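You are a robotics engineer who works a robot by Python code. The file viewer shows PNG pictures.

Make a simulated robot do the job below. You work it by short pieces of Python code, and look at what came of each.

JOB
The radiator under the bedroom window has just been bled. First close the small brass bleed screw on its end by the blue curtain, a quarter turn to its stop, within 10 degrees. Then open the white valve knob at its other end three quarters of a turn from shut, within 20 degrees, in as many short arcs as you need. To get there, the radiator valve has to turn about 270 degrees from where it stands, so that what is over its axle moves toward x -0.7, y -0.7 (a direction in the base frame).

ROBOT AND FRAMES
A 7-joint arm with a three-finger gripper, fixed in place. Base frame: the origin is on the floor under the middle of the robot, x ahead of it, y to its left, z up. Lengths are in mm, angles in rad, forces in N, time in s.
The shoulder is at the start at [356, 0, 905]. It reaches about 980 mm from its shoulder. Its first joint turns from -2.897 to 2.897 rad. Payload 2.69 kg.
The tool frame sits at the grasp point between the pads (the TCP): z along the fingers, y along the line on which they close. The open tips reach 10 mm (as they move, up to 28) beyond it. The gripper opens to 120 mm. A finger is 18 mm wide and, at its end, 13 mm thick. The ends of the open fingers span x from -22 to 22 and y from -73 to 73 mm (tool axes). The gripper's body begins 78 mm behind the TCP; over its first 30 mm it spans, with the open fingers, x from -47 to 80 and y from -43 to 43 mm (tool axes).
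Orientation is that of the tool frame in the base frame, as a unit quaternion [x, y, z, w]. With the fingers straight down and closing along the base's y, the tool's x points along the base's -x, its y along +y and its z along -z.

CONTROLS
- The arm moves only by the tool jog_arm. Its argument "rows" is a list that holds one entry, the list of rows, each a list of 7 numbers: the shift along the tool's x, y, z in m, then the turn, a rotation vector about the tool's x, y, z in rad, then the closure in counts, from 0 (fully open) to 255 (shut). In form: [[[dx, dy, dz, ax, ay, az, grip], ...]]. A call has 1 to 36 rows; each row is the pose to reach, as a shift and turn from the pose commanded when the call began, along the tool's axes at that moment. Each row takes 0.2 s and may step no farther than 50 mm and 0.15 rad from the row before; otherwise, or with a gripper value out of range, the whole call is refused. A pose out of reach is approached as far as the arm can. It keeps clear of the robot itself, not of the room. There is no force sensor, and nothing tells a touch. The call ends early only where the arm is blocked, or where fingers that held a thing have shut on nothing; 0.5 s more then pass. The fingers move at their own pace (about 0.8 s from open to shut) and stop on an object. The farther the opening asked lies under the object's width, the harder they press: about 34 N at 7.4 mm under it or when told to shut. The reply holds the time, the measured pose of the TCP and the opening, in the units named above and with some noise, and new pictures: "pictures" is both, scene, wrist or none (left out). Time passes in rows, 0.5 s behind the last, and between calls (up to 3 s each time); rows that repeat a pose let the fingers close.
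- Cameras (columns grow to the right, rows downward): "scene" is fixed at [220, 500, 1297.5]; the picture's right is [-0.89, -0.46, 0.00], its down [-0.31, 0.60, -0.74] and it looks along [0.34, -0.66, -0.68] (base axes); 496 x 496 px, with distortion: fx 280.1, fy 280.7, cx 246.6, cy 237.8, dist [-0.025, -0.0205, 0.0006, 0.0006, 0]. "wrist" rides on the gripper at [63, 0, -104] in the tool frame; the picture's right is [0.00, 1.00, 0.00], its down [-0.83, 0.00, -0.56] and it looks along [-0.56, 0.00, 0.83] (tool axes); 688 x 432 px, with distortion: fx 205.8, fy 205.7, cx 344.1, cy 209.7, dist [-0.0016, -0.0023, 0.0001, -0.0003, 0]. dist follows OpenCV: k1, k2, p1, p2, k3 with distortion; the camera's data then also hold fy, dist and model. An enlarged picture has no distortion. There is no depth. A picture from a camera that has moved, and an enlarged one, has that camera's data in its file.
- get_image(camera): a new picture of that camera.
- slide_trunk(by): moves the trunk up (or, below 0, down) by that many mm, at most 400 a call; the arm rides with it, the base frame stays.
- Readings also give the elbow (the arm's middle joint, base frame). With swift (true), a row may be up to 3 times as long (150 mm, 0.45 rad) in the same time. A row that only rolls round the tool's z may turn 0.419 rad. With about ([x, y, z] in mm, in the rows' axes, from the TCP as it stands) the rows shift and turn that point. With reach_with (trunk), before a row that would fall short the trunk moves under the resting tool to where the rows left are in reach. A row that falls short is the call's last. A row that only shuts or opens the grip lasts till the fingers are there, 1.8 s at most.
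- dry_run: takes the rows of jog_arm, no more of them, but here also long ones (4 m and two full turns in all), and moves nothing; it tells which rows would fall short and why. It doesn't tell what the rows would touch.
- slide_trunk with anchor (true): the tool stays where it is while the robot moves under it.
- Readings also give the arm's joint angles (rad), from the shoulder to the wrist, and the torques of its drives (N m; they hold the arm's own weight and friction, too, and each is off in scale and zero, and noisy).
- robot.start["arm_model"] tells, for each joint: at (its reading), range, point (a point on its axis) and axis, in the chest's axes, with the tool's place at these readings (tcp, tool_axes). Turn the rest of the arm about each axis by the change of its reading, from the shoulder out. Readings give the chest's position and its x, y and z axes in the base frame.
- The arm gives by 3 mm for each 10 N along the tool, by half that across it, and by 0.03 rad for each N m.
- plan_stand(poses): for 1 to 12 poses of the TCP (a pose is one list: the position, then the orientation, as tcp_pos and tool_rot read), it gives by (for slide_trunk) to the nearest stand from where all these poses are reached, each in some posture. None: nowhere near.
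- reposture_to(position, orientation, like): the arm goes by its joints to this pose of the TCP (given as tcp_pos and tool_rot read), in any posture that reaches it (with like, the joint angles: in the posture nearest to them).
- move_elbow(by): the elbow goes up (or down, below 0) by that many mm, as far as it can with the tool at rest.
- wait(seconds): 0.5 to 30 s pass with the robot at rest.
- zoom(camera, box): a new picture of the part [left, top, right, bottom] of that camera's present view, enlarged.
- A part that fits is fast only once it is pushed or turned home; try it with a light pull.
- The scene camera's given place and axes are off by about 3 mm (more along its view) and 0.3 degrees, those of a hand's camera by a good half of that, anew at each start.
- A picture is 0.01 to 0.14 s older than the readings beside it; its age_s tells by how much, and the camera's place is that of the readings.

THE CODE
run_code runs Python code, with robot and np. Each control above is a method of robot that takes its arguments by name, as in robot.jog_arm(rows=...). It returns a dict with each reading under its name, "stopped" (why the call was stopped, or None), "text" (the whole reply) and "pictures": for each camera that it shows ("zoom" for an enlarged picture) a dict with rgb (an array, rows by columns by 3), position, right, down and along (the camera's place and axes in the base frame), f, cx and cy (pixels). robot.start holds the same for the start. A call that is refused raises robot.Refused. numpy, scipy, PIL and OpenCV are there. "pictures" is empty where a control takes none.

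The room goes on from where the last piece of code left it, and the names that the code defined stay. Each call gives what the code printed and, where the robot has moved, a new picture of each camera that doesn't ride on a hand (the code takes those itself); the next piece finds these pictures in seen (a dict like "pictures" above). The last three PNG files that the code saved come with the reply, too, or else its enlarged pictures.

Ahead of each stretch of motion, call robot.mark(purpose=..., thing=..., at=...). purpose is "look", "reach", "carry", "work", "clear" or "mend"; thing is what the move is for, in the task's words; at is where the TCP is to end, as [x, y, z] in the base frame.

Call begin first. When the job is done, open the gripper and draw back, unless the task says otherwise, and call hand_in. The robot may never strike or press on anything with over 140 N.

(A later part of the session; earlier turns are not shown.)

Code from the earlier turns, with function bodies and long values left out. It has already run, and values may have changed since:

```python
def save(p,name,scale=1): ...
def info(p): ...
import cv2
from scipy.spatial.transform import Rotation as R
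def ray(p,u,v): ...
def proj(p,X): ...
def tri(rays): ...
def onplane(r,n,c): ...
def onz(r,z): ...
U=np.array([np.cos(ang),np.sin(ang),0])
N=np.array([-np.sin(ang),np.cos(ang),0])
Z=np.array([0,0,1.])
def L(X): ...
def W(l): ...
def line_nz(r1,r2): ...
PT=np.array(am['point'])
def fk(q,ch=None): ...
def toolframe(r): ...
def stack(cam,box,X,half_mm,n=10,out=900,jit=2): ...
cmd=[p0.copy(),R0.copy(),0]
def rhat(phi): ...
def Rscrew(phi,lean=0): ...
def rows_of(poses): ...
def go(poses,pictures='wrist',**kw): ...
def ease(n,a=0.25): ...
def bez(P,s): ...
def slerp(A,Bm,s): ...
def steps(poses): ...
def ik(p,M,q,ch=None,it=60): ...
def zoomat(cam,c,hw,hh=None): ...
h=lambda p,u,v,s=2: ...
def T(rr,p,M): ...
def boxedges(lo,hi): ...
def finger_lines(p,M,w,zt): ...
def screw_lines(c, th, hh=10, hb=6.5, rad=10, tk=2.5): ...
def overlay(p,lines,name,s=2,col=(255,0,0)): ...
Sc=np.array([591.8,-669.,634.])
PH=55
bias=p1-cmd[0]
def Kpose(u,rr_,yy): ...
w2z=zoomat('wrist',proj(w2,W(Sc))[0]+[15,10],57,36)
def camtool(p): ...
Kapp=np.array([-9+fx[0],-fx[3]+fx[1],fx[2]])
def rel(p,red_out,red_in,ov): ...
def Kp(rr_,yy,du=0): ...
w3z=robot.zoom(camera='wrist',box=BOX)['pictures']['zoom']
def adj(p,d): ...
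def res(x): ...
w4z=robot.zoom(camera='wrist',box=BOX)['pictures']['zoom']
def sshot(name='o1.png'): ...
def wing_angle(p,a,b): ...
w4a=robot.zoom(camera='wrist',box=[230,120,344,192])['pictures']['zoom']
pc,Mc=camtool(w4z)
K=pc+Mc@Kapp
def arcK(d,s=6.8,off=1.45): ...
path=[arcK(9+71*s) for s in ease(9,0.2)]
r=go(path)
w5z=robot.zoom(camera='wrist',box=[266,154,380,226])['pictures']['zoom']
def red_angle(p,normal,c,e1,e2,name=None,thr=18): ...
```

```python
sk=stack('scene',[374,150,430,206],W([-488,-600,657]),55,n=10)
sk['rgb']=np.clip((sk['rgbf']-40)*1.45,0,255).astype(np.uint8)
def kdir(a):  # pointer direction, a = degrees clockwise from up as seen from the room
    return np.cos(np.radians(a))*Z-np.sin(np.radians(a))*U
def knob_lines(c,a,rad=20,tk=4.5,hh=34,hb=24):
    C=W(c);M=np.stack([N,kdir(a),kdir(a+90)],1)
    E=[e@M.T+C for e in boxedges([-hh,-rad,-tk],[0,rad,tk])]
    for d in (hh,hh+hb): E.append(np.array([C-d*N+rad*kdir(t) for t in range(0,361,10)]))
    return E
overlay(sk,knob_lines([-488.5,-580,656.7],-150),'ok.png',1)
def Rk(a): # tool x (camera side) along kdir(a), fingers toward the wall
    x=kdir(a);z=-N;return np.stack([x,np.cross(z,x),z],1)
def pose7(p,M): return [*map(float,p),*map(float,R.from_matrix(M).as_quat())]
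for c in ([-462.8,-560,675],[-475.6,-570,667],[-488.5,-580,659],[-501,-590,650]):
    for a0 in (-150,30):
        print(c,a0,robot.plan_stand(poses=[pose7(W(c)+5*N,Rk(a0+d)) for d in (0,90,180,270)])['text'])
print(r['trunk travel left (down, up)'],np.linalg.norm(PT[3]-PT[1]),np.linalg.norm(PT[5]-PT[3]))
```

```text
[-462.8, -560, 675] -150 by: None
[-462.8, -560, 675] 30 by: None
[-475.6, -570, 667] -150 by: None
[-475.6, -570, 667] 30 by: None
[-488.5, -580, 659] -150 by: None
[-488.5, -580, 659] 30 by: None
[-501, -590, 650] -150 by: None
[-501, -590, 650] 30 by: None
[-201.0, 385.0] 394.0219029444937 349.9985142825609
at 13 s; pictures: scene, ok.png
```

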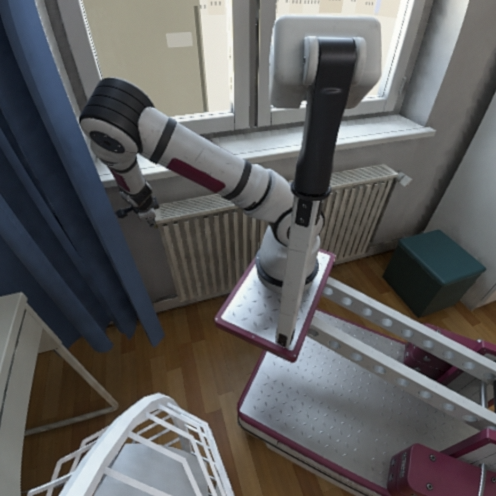

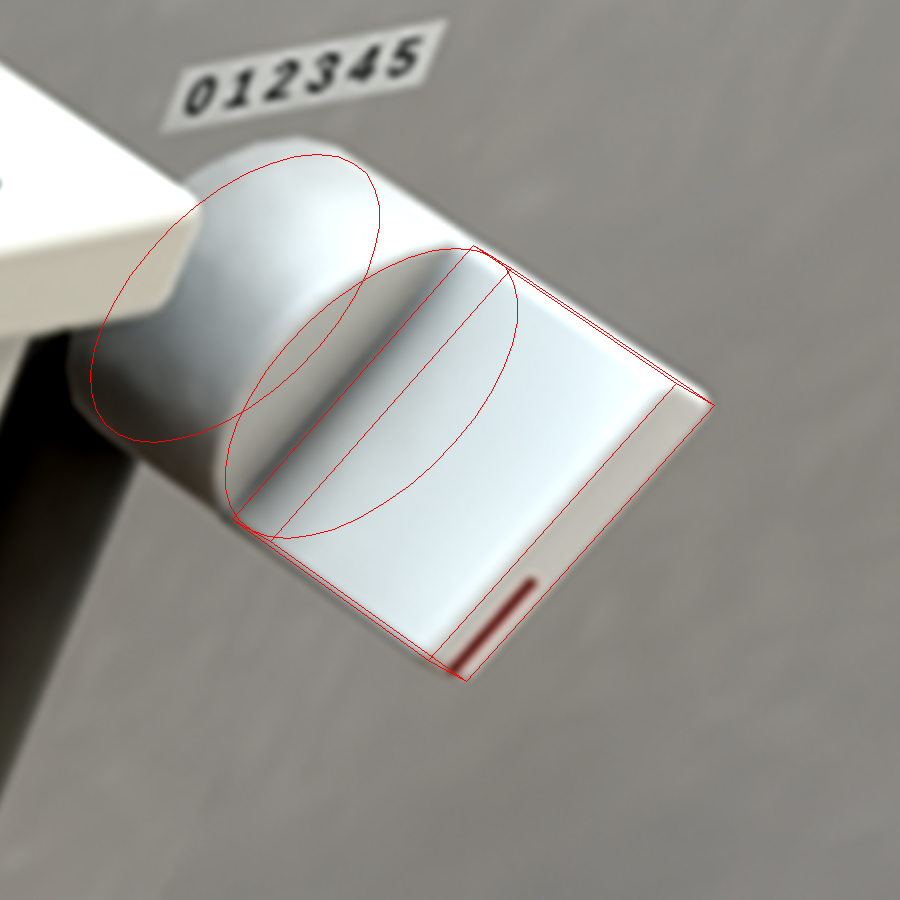

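```python
def Rlean(b,a):
    z=-b/np.linalg.norm(b);x=kdir(a);x=x-z*(x@z);x/=np.linalg.norm(x);return np.stack([x,np.cross(z,x),z],1)
for c in ([-475.6,-570,667],[-488.5,-580,659],[-501,-590,650],[-514,-600,642]):
    out=[]
    for ln in (0,5,10,15,20,25,30,40):
        b=np.cos(np.radians(ln))*N+np.sin(np.radians(ln))*U
        out.append((ln,robot.plan_stand(poses=[pose7(W(c)+5*b,Rlean(b,0))])['by']))
    print(c,out)
# how far does it reach at each trunk height?
for zz in (900,800,700,650,550):
    out=[]
    for uu in range(-400,-560,-15):
        out.append((uu,robot.plan_stand(poses=[pose7(W([uu,-575,zz]),Rlean(N,0))])['by']))
    print(zz,out)
```

```text
[-475.6, -570, 667] [(0, None), (5, None), (10, -200.0), (15, -200.0), (20, -200.0), (25, -200.0), (30, -200.0), (40, -200.0)]
[-488.5, -580, 659] [(0, None), (5, None), (10, None), (15, -200.0), (20, -200.0), (25, -200.0), (30, -200.0), (40, -200.0)]
[-501, -590, 650] [(0, None), (5, None), (10, None), (15, -200.0), (20, -200.0), (25, -200.0), (30, -200.0), (40, -200.0)]
[-514, -600, 642] [(0, None), (5, None), (10, None), (15, None), (20, -200.0), (25, -200.0), (30, -200.0), (40, -200.0)]
900 [(-400, 100.0), (-415, 100.0), (-430, 100.0), (-445, 100.0), (-460, 100.0), (-475, None), (-490, None), (-505, None), (-520, None), (-535, None), (-550, None)]
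800 [(-400, 0.0), (-415, 0.0), (-430, 0.0), (-445, None), (-460, None), (-475, None), (-490, None), (-505, None), (-520, None), (-535, None), (-550, None)]
700 [(-400, -200.0), (-415, -200.0), (-430, -200.0), (-445, None), (-460, None), (-475, None), (-490, None), (-505, None), (-520, None), (-535, None), (-550, None)]
650 [(-400, -200.0), (-415, -200.0), (-430, -200.0), (-445, None), (-460, None), (-475, None), (-490, None), (-505, None), (-520, None), (-535, None), (-550, None)]
550 [(-400, -200.0), (-415, -200.0), (-430, None), (-445, None), (-460, None), (-475, None), (-490, None), (-505, None), (-520, None), (-535, None), (-550, None)]
at 13 s; pictures: scene
```

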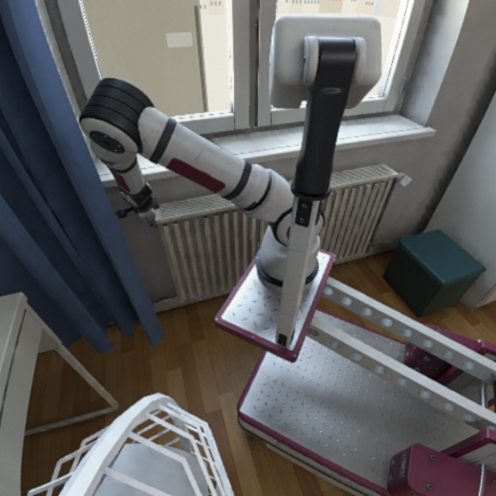

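```python
from scipy.interpolate import CubicSpline, PchipInterpolator
from scipy.spatial.transform import RotationSpline
def bdir(lam,az=-71): return np.cos(np.radians(lam))*N+np.sin(np.radians(lam))*kdir(az)
PV=W([-499,-594,651])
b0=bdir(18);Rpre=Rlean(b0,-150);ppre=PV+95*b0
print(L(ppre),np.degrees(R.from_matrix(cmd[1].T@Rpre).magnitude()))
def Rdown(tilt,yaw):  # tilt: elevation of the hand's back; yaw: camera from +U toward the room
    return Rscrew(tilt)@R.from_rotvec([0,0,-np.radians(yaw)]).as_matrix()
keys=[(cmd[0],cmd[1]),(cmd[0]+45*rhat(60)+1*U,Rdown(58,9)),(W([580,-628,752]),Rdown(66,10)),(W([470,-618,772]),Rdown(76,16)),(W([260,-620,775]),Rdown(84,30)),
      (W([0,-600,765]),Rdown(74,45)),(W([-260,-545,722]),slerp(Rdown(74,45),Rpre,0.5)),(ppre,Rpre)]
def through(keys,n,a=0.15,wr=150):
    Pk=np.array([k[0] for k in keys]);Rk_=R.from_matrix(np.array([k[1] for k in keys]))
    d=np.hypot(np.linalg.norm(np.diff(Pk,axis=0),axis=1),wr*(Rk_[:-1].inv()*Rk_[1:]).magnitude());t=np.r_[0,np.cumsum(d)]/d.sum()
    cs=CubicSpline(t,Pk,bc_type='natural');rs=RotationSpline(t,Rk_)
    return [(cs(s),rs(min(s,1)).as_matrix()) for s in ease(n,a)]
path=[(p,M,170) for p,M in through(keys,33,0.2)]
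print(steps(path));q=np.array(r['joint angles'])
for i,(p,M,g) in enumerate(path):
    q,e=ik(p+bias,M,q);pts=fk(q)[2]
    if i<10 or i%2==0:print(i,L(p).round(),'nf',L(p+bias+M@[-22,20,27]).round(),'th',L(p+bias+M@[-9,-33,27]).round(),'cam',L(p+M@[68,0,-110]).round(),'wr',L(pts[5]).round(),'el',L(pts[3]).round(),q.round(2),round(e,3))
print(robot.dry_run(rows=[rows_of(path)])['text'])
for a,lam in [(-150,18),(-120,18),(-90,18),(-60,18),(-30,18),(0,18),(30,18),(60,22),(90,28),(120,33),(128,33)]:
    b=bdir(lam);q,e=ik(PV+20*b,Rlean(b,a),q,it=200);print(a,q.round(2),round(e,4),L(fk(q)[2][3]).round())
```

```text
[-471.243 -503.65   660.558] 65.74697851044613
(np.float64(50.0172207905863), 0.1156981650597361)
0 [ 598. -675.  669.] nf [ 579. -709.  663.] th [ 584. -664.  632.] cam [ 666. -603.  754.] wr [ 598. -540.  866.] el [ 560. -321. 1136.] [-0.65  0.87 -0.7   2.04  0.34  0.02  2.1 ] 0.0
1 [ 599. -669.  678.] nf [ 580. -703.  672.] th [ 584. -658.  641.] cam [ 666. -599.  764.] wr [ 598. -537.  876.] el [ 556. -316. 1144.] [-0.67  0.84 -0.72  2.05  0.34  0.05  2.1 ] 0.0
2 [ 600. -661.  693.] nf [ 580. -695.  686.] th [ 585. -649.  656.] cam [ 667. -592.  780.] wr [ 599. -532.  893.] el [ 547. -307. 1156.] [-0.7   0.81 -0.74  2.06  0.33  0.09  2.09] 0.0
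3 [ 598. -649.  715.] nf [ 579. -682.  706.] th [ 583. -635.  678.] cam [ 665. -583.  804.] wr [ 597. -528.  919.] el [ 531. -299. 1176.] [-0.72  0.74 -0.76  2.07  0.31  0.16  2.08] 0.0
4 [ 589. -634.  740.] nf [ 570. -667.  729.] th [ 574. -618.  705.] cam [ 656. -575.  834.] wr [ 588. -529.  953.] el [ 503. -298. 1202.] [-0.72  0.64 -0.77  2.09  0.28  0.27  2.04] 0.0
5 [ 566. -623.  762.] nf [ 547. -654.  748.] th [ 550. -604.  728.] cam [ 633. -571.  859.] wr [ 565. -536.  983.] el [ 468. -305. 1228.] [-0.67  0.54 -0.76  2.12  0.25  0.36  1.98] 0.0
6 [ 524. -618.  771.] nf [ 506. -649.  755.] th [ 507. -597.  739.] cam [ 590. -570.  872.] wr [ 523. -548.  999.] el [ 432. -319. 1248.] [-0.57  0.44 -0.72  2.18  0.23  0.4   1.86] 0.0
7 [ 474. -618.  772.] nf [ 458. -649.  755.] th [ 456. -596.  741.] cam [ 540. -573.  874.] wr [ 473. -560. 1003.] el [ 398. -335. 1260.] [-0.43  0.37 -0.67  2.24  0.22  0.41  1.7 ] 0.0
8 [ 425. -619.  772.] nf [ 410. -650.  753.] th [ 406. -596.  742.] cam [ 490. -575.  875.] wr [ 425. -571. 1005.] el [ 369. -347. 1268.] [-0.27  0.32 -0.62  2.29  0.22  0.42  1.52] 0.0
9 [ 379. -620.  773.] nf [ 365. -650.  753.] th [ 358. -597.  744.] cam [ 443. -577.  877.] wr [ 379. -581. 1007.] el [ 345. -356. 1273.] [-0.12  0.28 -0.59  2.32  0.23  0.44  1.33] 0.0
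10 [ 335. -620.  774.] nf [ 322. -651.  753.] th [ 312. -598.  746.] cam [ 397. -578.  879.] wr [ 334. -589. 1010.] el [ 324. -362. 1276.] [ 0.02  0.26 -0.57  2.34  0.24  0.47  1.15] 0.0
12 [ 246. -620.  775.] nf [ 237. -651.  754.] th [ 221. -599.  748.] cam [ 304. -574.  881.] wr [ 245. -595. 1012.] el [ 290. -373. 1278.] [ 0.29  0.24 -0.55  2.35  0.27  0.5   0.75] 0.0
14 [ 155. -616.  774.] nf [ 149. -648.  754.] th [ 128. -598.  747.] cam [ 209. -561.  878.] wr [ 153. -586. 1010.] el [ 254. -383. 1277.] [ 0.59  0.25 -0.52  2.34  0.36  0.49  0.3 ] 0.0
16 [  63. -608.  770.] nf [  60. -642.  752.] th [  34. -595.  742.] cam [ 112. -541.  869.] wr [  60. -562. 1003.] el [ 210. -393. 1271.] [ 0.94  0.29 -0.44  2.3   0.54  0.47 -0.21] 0.0
18 [ -27. -596.  762.] nf [ -29. -632.  749.] th [ -58. -588.  734.] cam [  22. -515.  851.] wr [ -25. -521.  988.] el [ 152. -392. 1261.] [ 1.32  0.35 -0.29  2.24  0.81  0.45 -0.75] 0.0
20 [-114. -578.  751.] nf [-116. -617.  744.] th [-146. -576.  724.] cam [ -61. -484.  822.] wr [-100. -468.  961.] el [  84. -372. 1243.] [ 1.7   0.44 -0.12  2.18  1.17  0.46 -1.31] 0.0
22 [-198. -559.  736.] nf [-202. -599.  737.] th [-232. -562.  711.] cam [-138. -455.  783.] wr [-168. -410.  919.] el [  15. -343. 1209.] [ 1.98  0.59 -0.01  2.07  1.49  0.58 -1.78] 0.0
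24 [-280. -541.  717.] nf [-285. -580.  727.] th [-317. -548.  696.] cam [-216. -430.  736.] wr [-234. -358.  861.] el [ -50. -314. 1155.] [ 2.15  0.79  0.02  1.9   1.64  0.78 -2.02] 0.0
26 [-361. -524.  695.] nf [-365. -561.  713.] th [-399. -535.  678.] cam [-294. -414.  685.] wr [-302. -317.  792.] el [-104. -282. 1079.] [ 2.27  1.02  0.06  1.62  1.68  0.98 -2.08] 0.0
28 [-422. -513.  676.] nf [-426. -546.  700.] th [-462. -526.  664.] cam [-356. -406.  644.] wr [-358. -293.  735.] el [-133. -261. 1002.] [ 2.34  1.23  0.09  1.33  1.67  1.12 -2.04] 0.0
30 [-459. -506.  664.] nf [-462. -537.  692.] th [-499. -520.  655.] cam [-394. -403.  620.] wr [-392. -283.  699.] el [-144. -253.  944.] [ 2.36  1.38  0.11  1.09  1.66  1.19 -1.97] 0.0
32 [-471. -504.  661.] nf [-474. -534.  689.] th [-512. -519.  653.] cam [-406. -403.  612.] wr [-403. -279.  687.] el [-145. -251.  921.] [ 2.37  1.43  0.12  0.99  1.66  1.21 -1.94] 0.0
every row is in reach
-150 [ 2.25  1.55  0.13  0.74  1.67  1.12 -1.82] 0.0 [-142. -296.  876.]
-120 [ 2.26  1.55  0.14  0.74  1.66  1.12 -1.32] 0.0 [-142. -295.  876.]
-90 [ 2.26  1.55  0.15  0.74  1.65  1.11 -0.78] 0.0 [-142. -294.  876.]
-60 [ 2.26  1.55  0.16  0.74  1.64  1.11 -0.23] 0.0 [-142. -293.  875.]
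-30 [2.27 1.55 0.17 0.74 1.64 1.11 0.3 ] 0.0 [-142. -292.  875.]
0 [2.27 1.55 0.18 0.74 1.63 1.1  0.82] 0.0 [-142. -292.  875.]
30 [2.27 1.55 0.18 0.74 1.62 1.1  1.32] 0.0 [-142. -291.  875.]
60 [2.28 1.49 0.22 0.89 1.68 1.02 1.7 ] 0.0 [-144. -287.  900.]
90 [2.31 1.42 0.28 1.05 1.79 0.91 2.06] 0.0 [-144. -281.  927.]
120 [2.34 1.39 0.36 1.15 1.88 0.8  2.51] 0.0 [-143. -271.  942.]
128 [2.35 1.39 0.38 1.15 1.87 0.79 2.67] 0.0 [-144. -267.  941.]
at 13 s; pictures: scene
```

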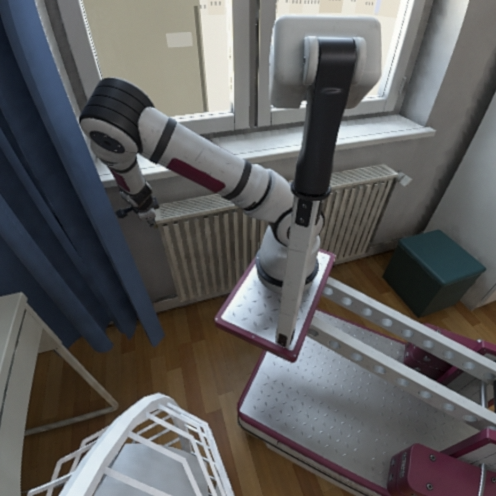

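```python
pC=cmd[0]+70*rhat(59)+1*U;RC=Rdown(60,9)
path=[(cmd[0]+(pC-cmd[0])*s,slerp(cmd[1],RC,s),170) for s in ease(5,0.3)]
robot.mark(purpose='clear',thing='brass bleed screw',at=(pC+bias).round().tolist())
r=go(path)
w6=r['pictures']['wrist'];w6z=zoomat('wrist',proj(w6,W(Sc))[0],57,36);save(w6z,'w6z.png',2)
print(red_angle(w6z,U,593.5,N,Z))
```

```text
stopped None t 14.3 tcp(L) [ 598.162 -640.733  727.5  ] err [-0.971 -0.429  0.992] rot err deg [-0.017 -0.131 -0.392] w 40.2
 q [-0.744, 0.696, -0.777, 2.091, 0.244, 0.19, 2.143] tau [0.75, -17.16, -4.57, -6.2, 0.12, -0.74, 0.14] elbow [ 519.908 -292.842 1189.3  ] chest [357.4, -0.2, 903.7]
(np.float64(128.64839970791402), array([ 593.5  , -677.172,  635.93 ]), 236, array([2.714, 7.696]))
at 14 s; pictures: scene, w6z.png
```

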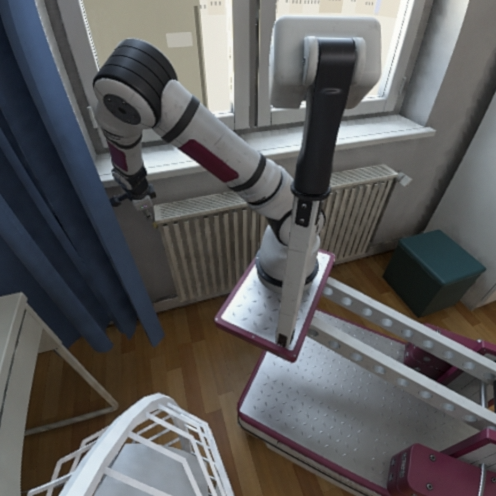

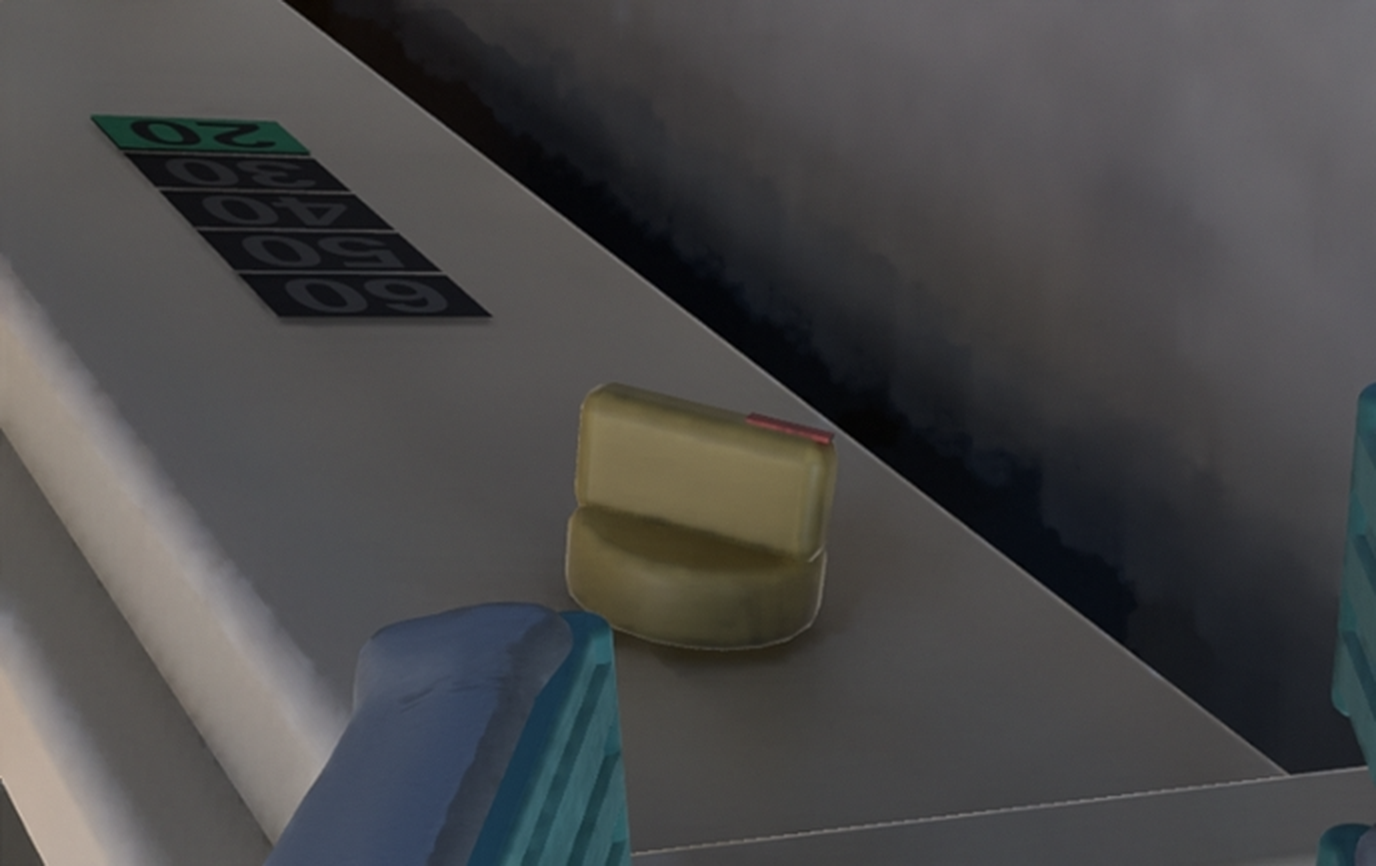

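```python
im=w6z['rgb'].astype(float);yel=(im[...,0]+im[...,1])/2-im[...,2]
pts=[]
for u in range(312,370,3):
    v0=int(round(191.5+(u-307)*0.235));col=yel[v0-6:v0+7,u-1:u+2].mean(1);lo,hi=col[:2].mean(),col[9:12].mean();t=(lo+hi)/2
    k=np.argmax(col>t);pts.append((u,v0-6+k-1+(t-col[k-1])/(col[k]-col[k-1])))
pts=np.array(pts);m,c_=np.polyfit(*pts.T,1);print(m)
print(wing_angle(w6z,(740,2*(m*370+c_)),(624,2*(m*312+c_))),wing_angle(w6z,(833,433),(751,414)),wing_angle(w6z,(805,558),(588,505)))
```

```text
0.24209628686017215
135.1329747034128 136.76348158716317 135.84731689049016
at 14 s; pictures: none, as the robot has not moved
```

```python
keys=[(cmd[0],cmd[1]),(W([566,-622,760]),Rdown(67,11)),(W([460,-618,772]),Rdown(76,16)),(W([260,-620,775]),Rdown(84,30)),
      (W([0,-600,765]),Rdown(74,45)),(W([-260,-545,722]),slerp(Rdown(74,45),Rpre,0.5)),(ppre,Rpre)]
path=[(p,M,170) for p,M in through(keys,30,0.18)];print(steps(path))
robot.mark(purpose='reach',thing='white valve knob',at=(ppre+bias).round().tolist())
r=go(path);p7,R7=toolframe(r)
w7=r['pictures']['wrist'];save(w7,'w7.png',2)
w7z=zoomat('wrist',proj(w7,PV)[0],88,55);save(w7z,'w7z.png',2)
s7=robot.zoom(camera='scene',box=[380,150,460,230])['pictures']['zoom'];overlay(s7,finger_lines(p7,R7,40.1,25),'s7.png')
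```

```text
(np.float64(48.51243171241914), 0.1174178862044228)
stopped None t 21.4 tcp(L) [-470.293 -502.479  659.9  ] err [ 0.95   1.171 -0.658] rot err deg [-0.055 -0.196 -0.031] w 40.2
 q [2.365, 1.436, 0.112, 0.984, 1.663, 1.215, -1.936] tau [0.86, -30.16, 3.67, -7.7, 1.32, 1.13, 0.13] elbow [-144.958 -251.972  920.2  ] chest [356.0, -0.8, 903.2]
at 21 s; pictures: scene, w7.png, w7z.png, s7.png
```

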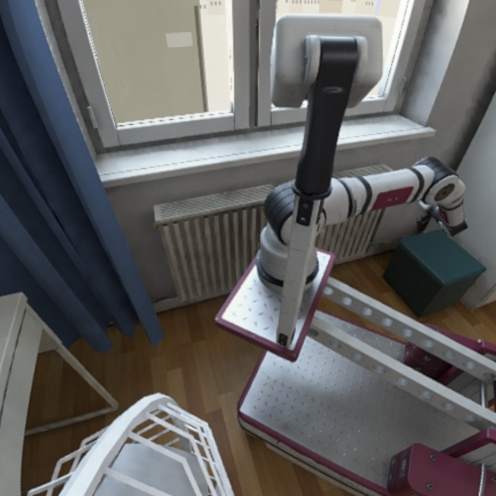

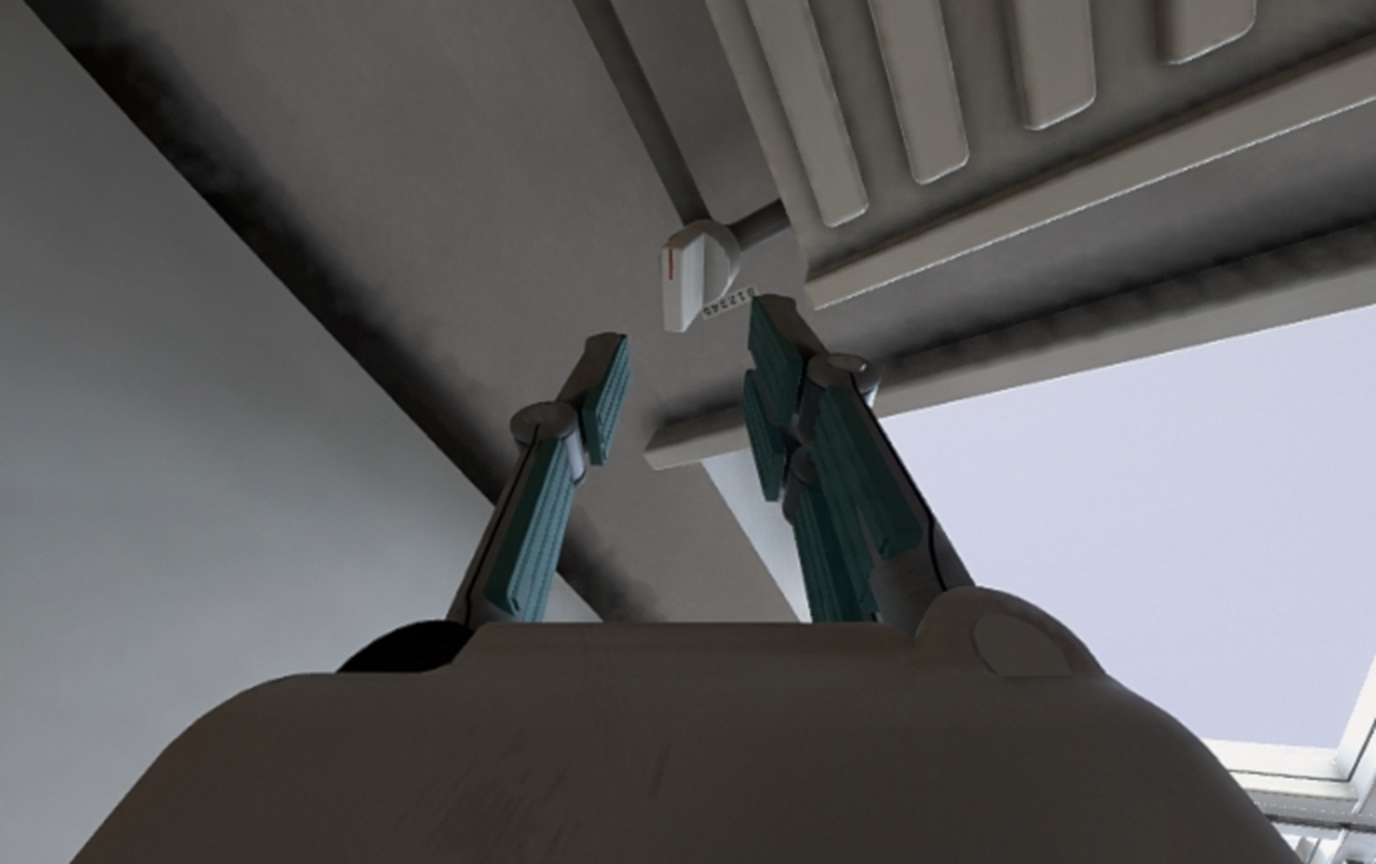

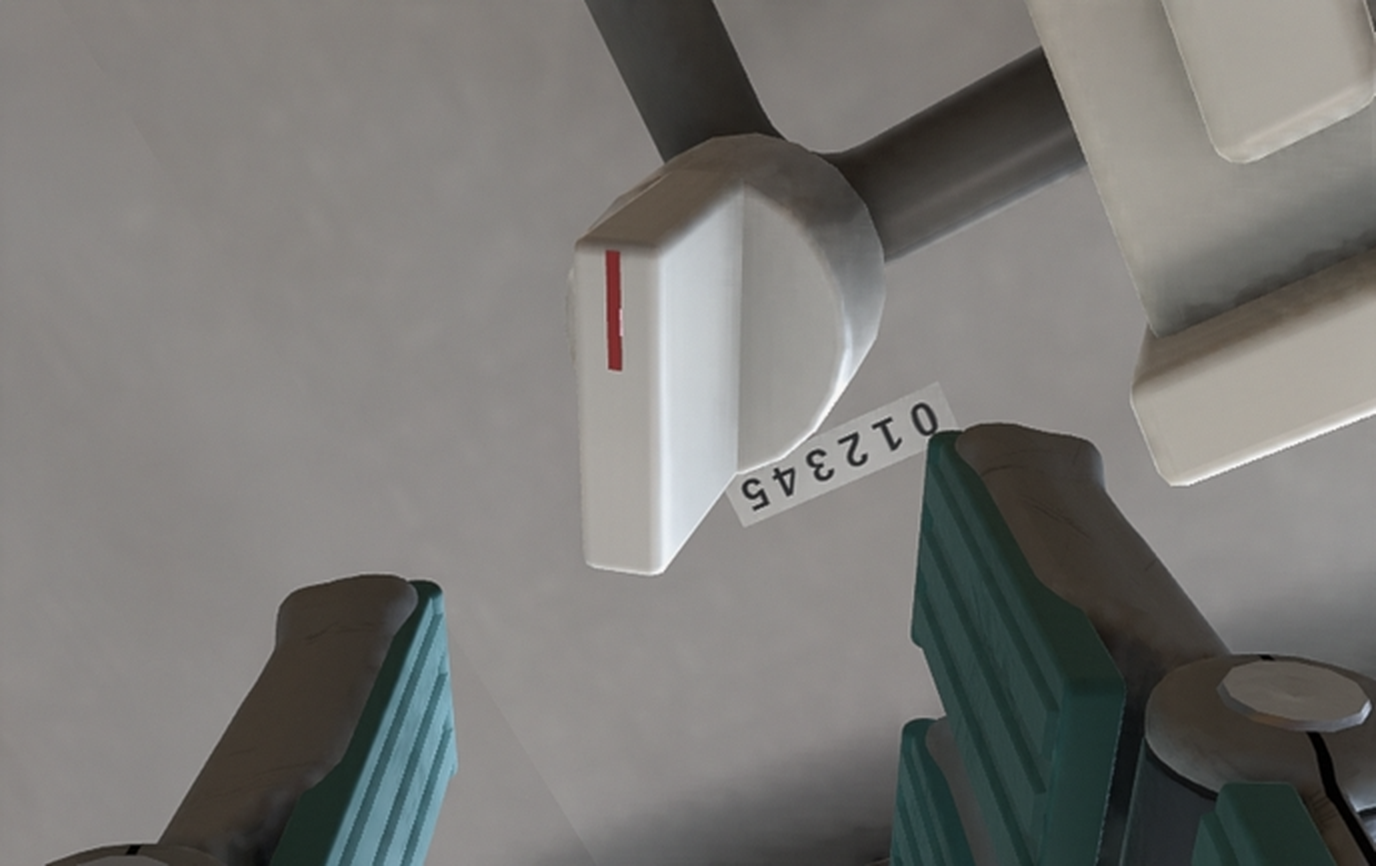

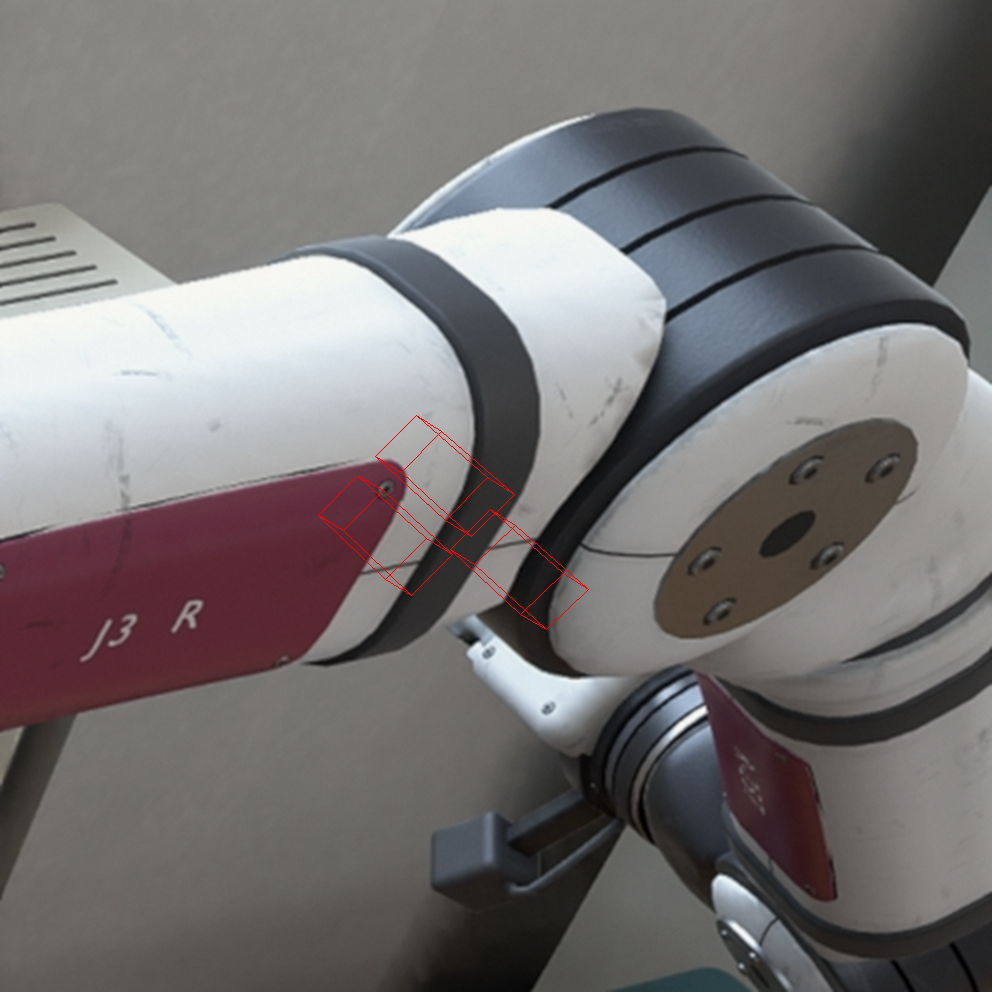

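```python
def wfix(p):
    pc,Mc=camtool(p);q=dict(p);q['position']=p['position']-Mc@[1.5,-0.2,0];return q
wk=wfix(w7z)
for nm,a,b in [('red in',(615.5,370),(533,579)),('red out',(612.5,251),(451,671)),('label 5 top',(745,527),(447,19)),('label 0 bot',(938,383),(162,133))]:
    X,e=tri([h(wk,*a),ray(sk,*b)]);print(nm,L(X),e)
for n_ in (-580,-584,-588,-592):
    Q=np.array([onplane(h(wk,*q),N,n_) for q in [(575,241),(661,247),(659,576),(584,568)]]);c=Q.mean(0)
    d=(Q[0]+Q[1]-Q[2]-Q[3])/2
    print(n_,L(c),'len',np.linalg.norm(d).round(1),'th',np.linalg.norm(Q[0]-Q[1]).round(1),'angle',np.degrees(np.arctan2(-d@U,d@Z)).round(1),'scene',L(onplane(ray(sk,572,529),N,n_)))
print('cap corner',[L(onplane(h(wk,1172,487),N,n_)) for n_ in (-617,-620)])
print('pipe',[L(onplane(h(wk,*q),N,-667)) for q in [(585,0),(713,0),(1040,48),(1085,165)]])
```

```text
red in [-503.089 -592.973  640.247] [0.6, 0.6]
red out [-496.41  -593.205  628.212] [0.5, 0.5]
label 5 top [-526.105 -655.496  680.296] [0.9, 0.9]
label 0 bot [-486.149 -655.298  671.453] [0.6, 0.6]
-580 [-499.707 -580.     644.037] len 38.8 th 10.0 angle -149.4 scene [-488.312 -580.     657.385]
-584 [-501.74  -584.     644.652] len 39.6 th 10.2 angle -149.4 scene [-493.467 -584.     654.081]
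-588 [-503.772 -588.     645.267] len 40.5 th 10.4 angle -149.4 scene [-498.622 -588.     650.776]
-592 [-505.804 -592.     645.882] len 41.4 th 10.7 angle -149.4 scene [-503.777 -592.     647.472]
cap corner [array([-452.694, -617.   ,  688.195]), array([-453.279, -620.   ,  689.206])]
pipe [array([-515.535, -667.   ,  599.904]), array([-497.549, -667.   ,  609.283]), array([-457.312, -667.   ,  637.011]), array([-457.29 , -667.   ,  654.167])]
at 21 s; pictures: none, as the robot has not moved
```

```python
KC=np.array([-506.4,-593.5,646.1]);PV=W(KC)-7*N
def Rw(b,a):
    z=-b;x=np.cross(kdir(a+90),z);x/=np.linalg.norm(x);x*=np.sign(x@kdir(a));return np.stack([x,np.cross(z,x),z],1)
def kpose(a,g=233):
    s=np.clip((a-40)/80,0,1);s=s*s*(3-2*s)
    b=bdir(18+6*s,-71+8*s);return (PV+19*b,Rw(b,a),g)
pg,Rg,_=kpose(-150)
appr=[(bez([cmd[0],pg+45*b0,pg],s),slerp(cmd[1],Rg,s),170+25*s) for s in ease(7,0.3)]+[(pg,Rg,233)]
q=np.array(r['joint angles'])
for a in range(-150,136,15):
    p,M,g=kpose(a);q,e=ik(p,M,q,it=200)
    if a%30==0 or a>120:print(a,q.round(2),round(e,4))
print(robot.dry_run(rows=[rows_of(appr+[kpose(a) for a in range(-135,136,15)])])['text'])
```

```text
-150 [ 2.23  1.6   0.12  0.63  1.66  1.11 -1.74] 0.0
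-120 [ 2.24  1.6   0.13  0.63  1.65  1.11 -1.2 ] 0.0
-90 [ 2.24  1.6   0.13  0.63  1.65  1.11 -0.69] 0.0
-60 [ 2.24  1.6   0.14  0.63  1.64  1.11 -0.19] 0.0
-30 [2.24 1.6  0.15 0.63 1.63 1.1  0.32] 0.0
0 [2.24 1.6  0.15 0.63 1.63 1.1  0.85] 0.0
30 [2.25 1.6  0.16 0.63 1.62 1.1  1.4 ] 0.0
60 [2.25 1.58 0.17 0.68 1.63 1.08 1.91] 0.0001
90 [2.25 1.52 0.18 0.8  1.65 1.01 2.37] 0.0001
120 [2.26 1.48 0.19 0.86 1.66 0.96 2.83] 0.0
135 [2.29 1.49 0.28 0.86 1.57 0.92 3.  ] 0.0674
would fall short: row 20, 21, 22, 23, 24 (row 20: joint 2, 7 at its end (1 is at the shoulder); short by 2.0 mm and 1.222 rad; another posture of the arm reaches the last pose; with reach_with the robot looks for a place from which the rows are in reach)
at 21 s; pictures: scene
```

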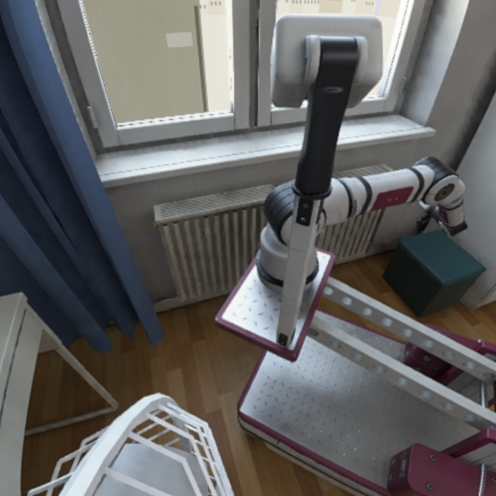

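```python
def rows_of(poses):
    out=[];prev=np.zeros(3)
    for p,M,g in poses:
        v=R.from_matrix(cmd[1].T@M).as_rotvec();n_=np.linalg.norm(v)
        if n_>1e-6:
            v2=v*(1-2*np.pi/n_)
            if np.linalg.norm(v2-prev)<np.linalg.norm(v-prev):v=v2
        prev=v;out.append([*map(float,(p-cmd[0])@cmd[1]/1000),*map(float,v),int(round(g))])
    return out
print(robot.dry_run(rows=[rows_of(appr+[kpose(a) for a in list(range(-135,121,15))+[124,128]])])['text'])
```

```text
every row is in reach
at 21 s; pictures: scene
```

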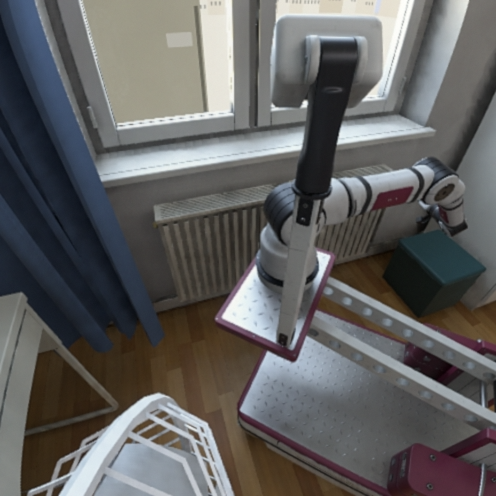

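```python
robot.mark(purpose='reach',thing='white valve knob',at=pg.round().tolist())
r=go(appr);p8,R8=toolframe(r)
KB=[256,130,432,240]
w8z=robot.zoom(camera='wrist',box=KB)['pictures']['zoom']
overlay(wfix(w8z),knob_lines(KC,-150,21,5.5,35,27),'w8z.png');save(r['pictures']['wrist'],'w8.png',2)
```

```text
stopped None t 23.9 tcp(L) [-499.481 -580.224  648.2  ] err [1.368 2.206 0.188] rot err deg [-0.233 -0.149  0.176] w 15.3
 q [2.238, 1.604, 0.124, 0.625, 1.653, 1.121, -1.735] tau [-0.74, -31.03, 3.69, -9.31, 1.57, 1.38, 0.1] elbow [-137.972 -300.312  853.4  ] chest [356.0, -1.0, 903.2]
at 24 s; pictures: scene, w8z.png, w8.png
```

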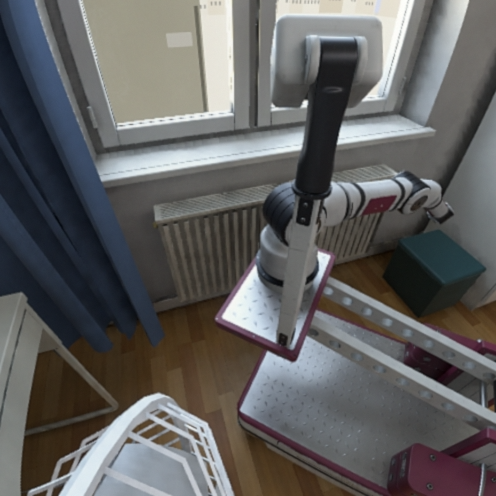

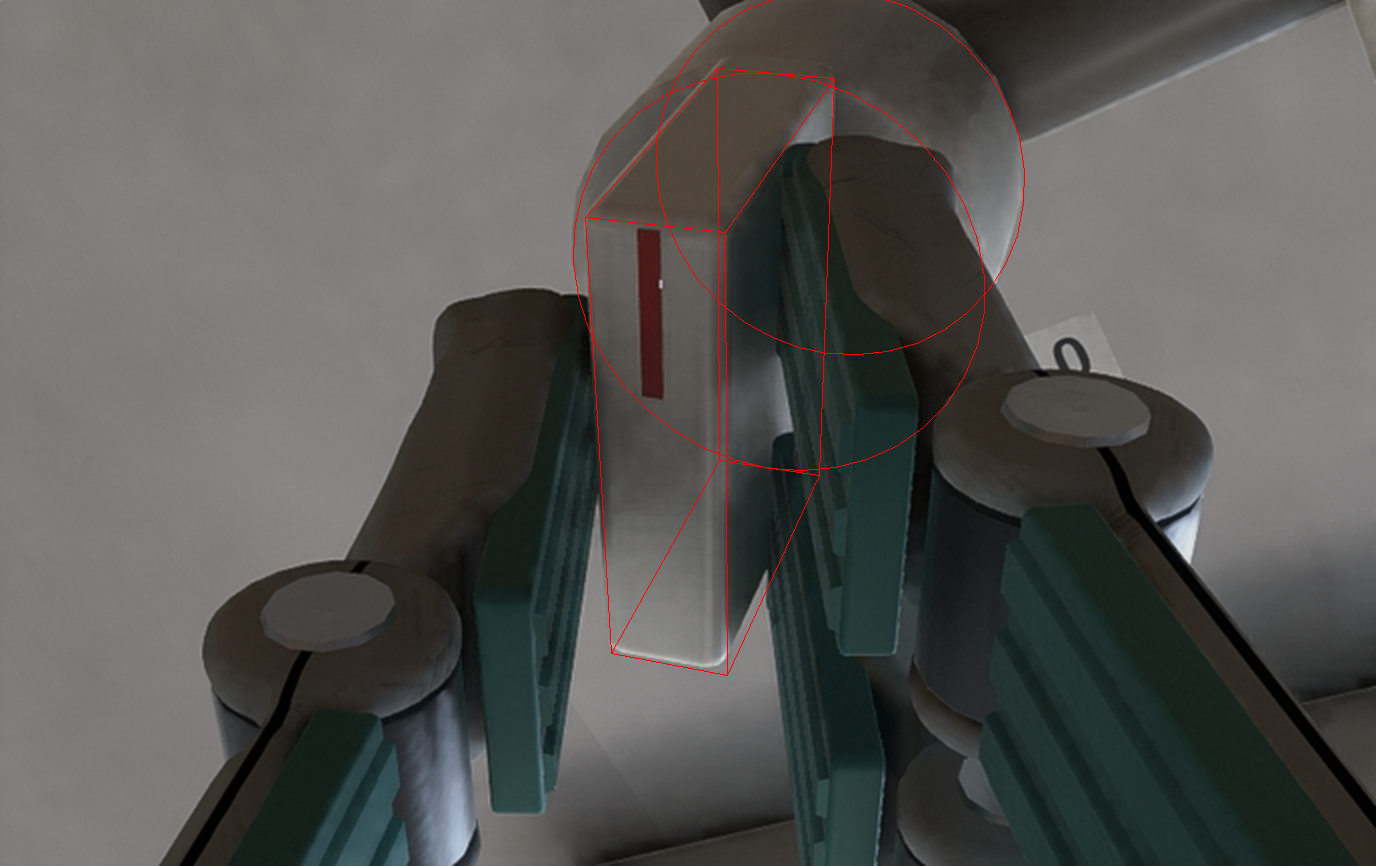

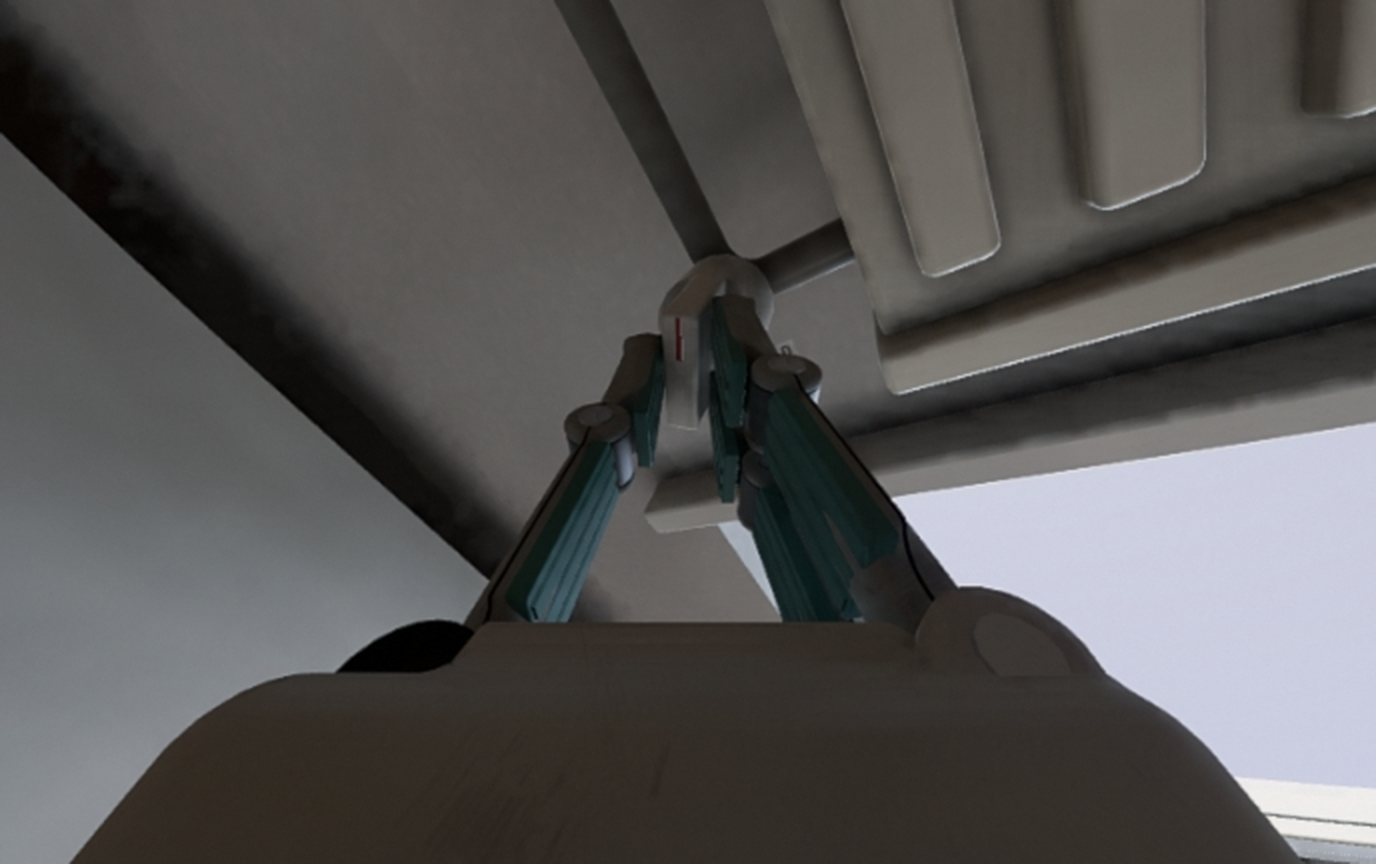

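```python
print('top moves toward',(kdir(1)-kdir(0))/np.radians(1))
path=[kpose(-150+90*s,241) for s in ease(11,0.2)];print(steps(path))
robot.mark(purpose='work',thing='white valve knob',at=path[-1][0].round().tolist())
r=go(path)
w9z=robot.zoom(camera='wrist',box=KB)['pictures']['zoom']
overlay(wfix(w9z),knob_lines(KC,-60,21,5.5,35,27),'w9z.png');save(r['pictures']['wrist'],'w9.png',2)
for p in (w7z,w8z,w9z):print(red_angle(wfix(p),N,KC[1],Z,-U))
```

```text
top moves toward [-0.703 -0.711 -0.009]
(np.float64(0.0), 0.18241666782490726)
stopped None t 26.5 tcp(L) [-500.525 -577.601  645.9  ] err [ 0.323  4.829 -2.112] rot err deg [ 0.71  -0.298 -0.062] w 11.8
 q [2.253, 1.595, 0.159, 0.642, 1.606, 1.094, -0.185] tau [-4.2, -32.89, 6.02, -10.48, 2.11, 1.96, 0.31] elbow [-139.374 -298.323  856.9  ] chest [356.0, -0.9, 903.2]
(np.float64(29.974399687279856), array([-500.391, -593.5  ,  634.35 ]), 411, array([ 1.762, 14.171]))
(np.float64(30.34599742422762), array([-500.122, -593.5  ,  633.946]), 931, array([ 1.817, 14.233]))
(np.float64(119.10906540570325), array([-492.096, -593.5  ,  653.292]), 170, array([1.46 , 3.521]))
at 26 s; pictures: scene, w9z.png, w9.png
```

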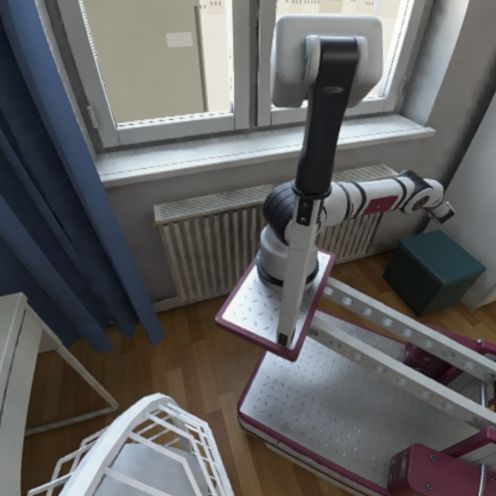

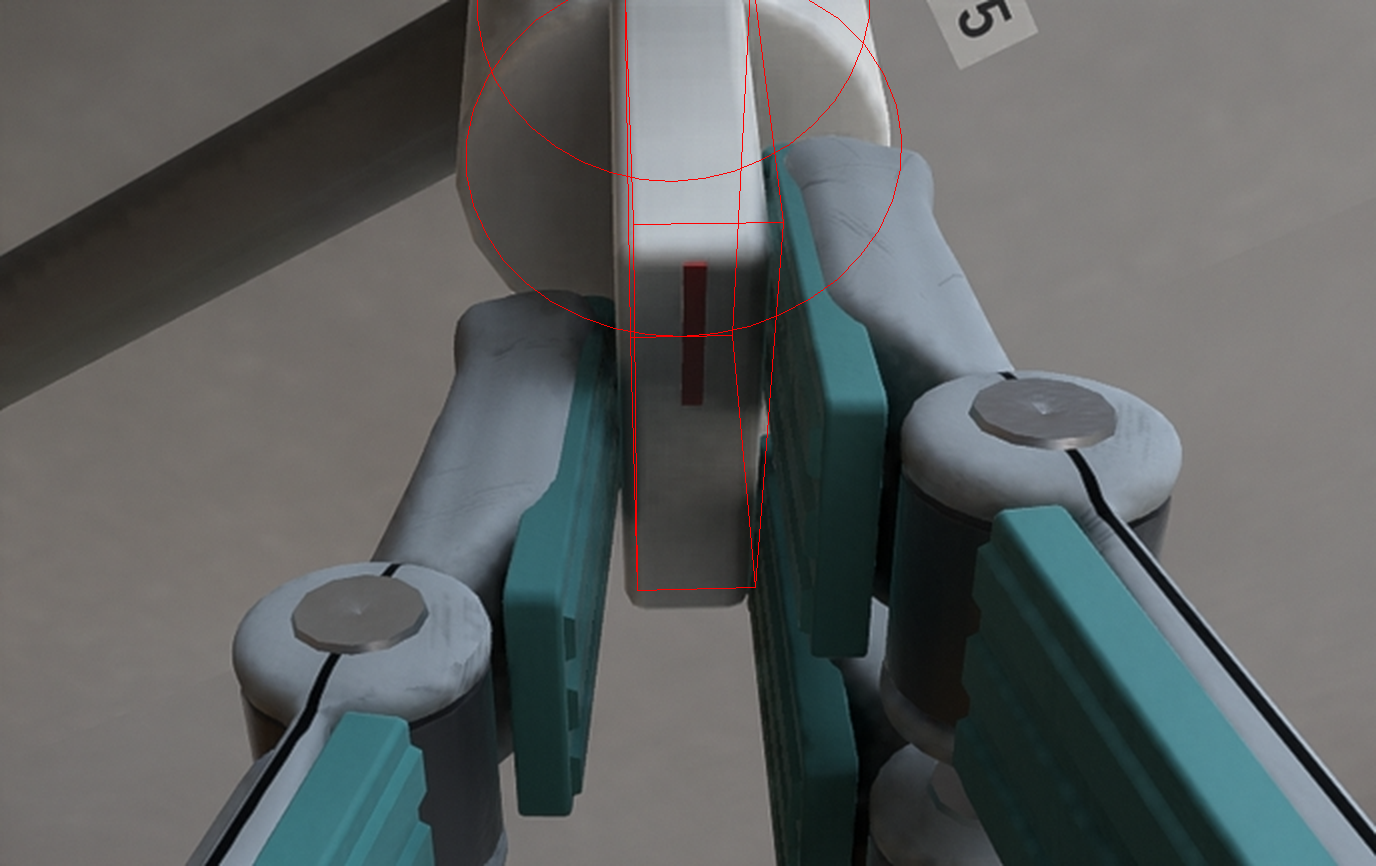

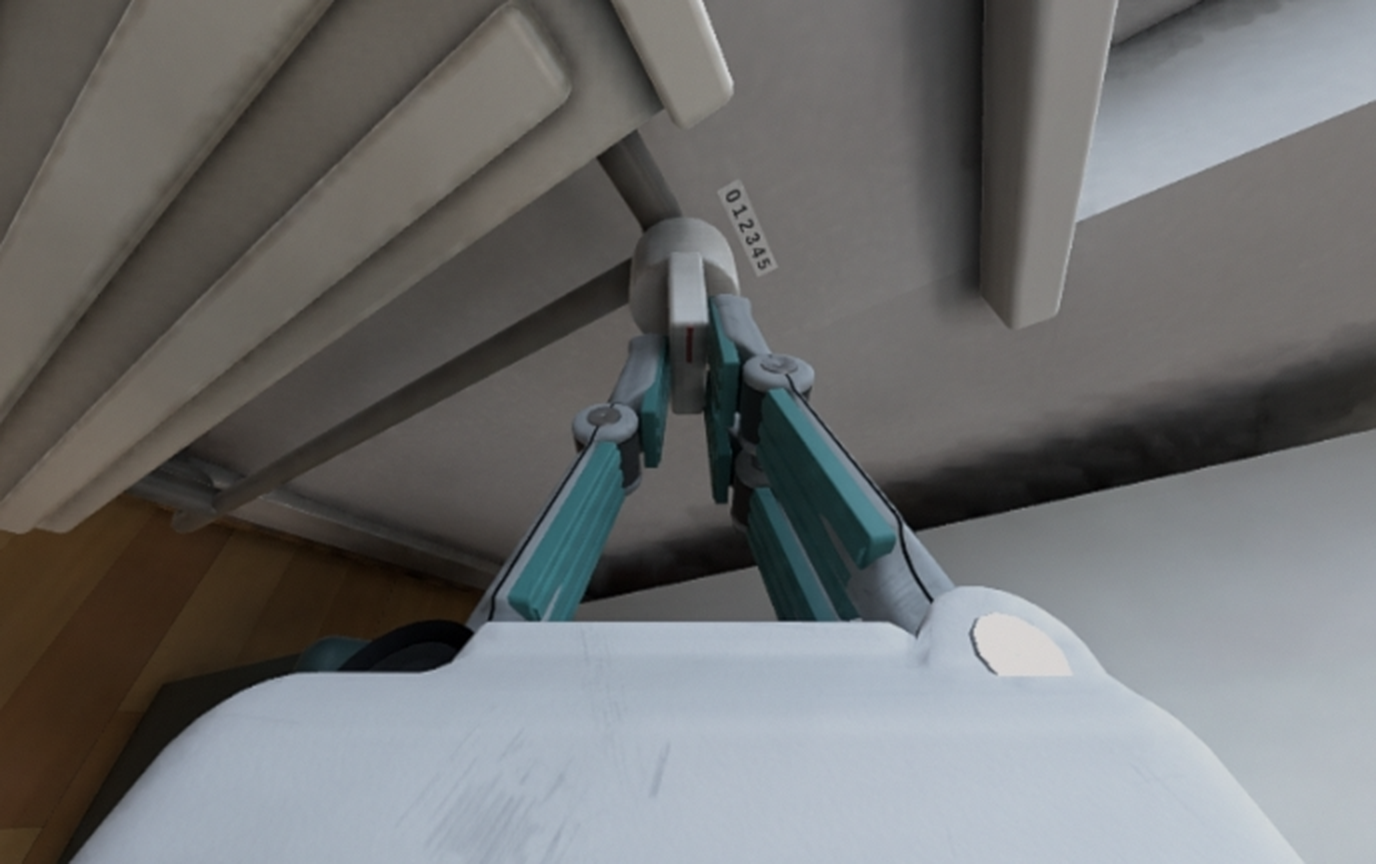

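```python
path=[kpose(-60+181*s,241) for s in ease(26,0.12)];print(steps(path))
d=robot.dry_run(rows=[rows_of(path)])['text'];print(d)
assert 'every row' in d
robot.mark(purpose='work',thing='white valve knob',at=path[-1][0].round().tolist())
r=go(path)
w10z=robot.zoom(camera='wrist',box=KB)['pictures']['zoom']
overlay(wfix(w10z),knob_lines(KC,120,21,5.5,35,27),'w10z.png');save(r['pictures']['wrist'],'w10.png',2)
print(red_angle(wfix(w10z),N,KC[1],Z,-U,thr=12))
```

```text
(np.float64(0.32583704947358966), 0.14515064783626155)
every row is in reach
stopped None t 32.1 tcp(L) [-496.506 -579.394  650.   ] err [3.008 3.749 0.392] rot err deg [ 0.076 -0.298  0.497] w 11.8
 q [2.265, 1.475, 0.192, 0.862, 1.639, 0.972, 2.862] tau [-0.18, -32.77, 4.71, -11.87, 2.89, -0.68, 0.1] elbow [-143.307 -293.915  904.5  ] chest [356.6, 0.9, 902.4]
(np.float64(121.09197104457024), array([-518.117, -593.5  ,  639.278]), 929, array([ 1.687, 14.   ]))
at 32 s; pictures: scene, w10z.png, w10.png
```

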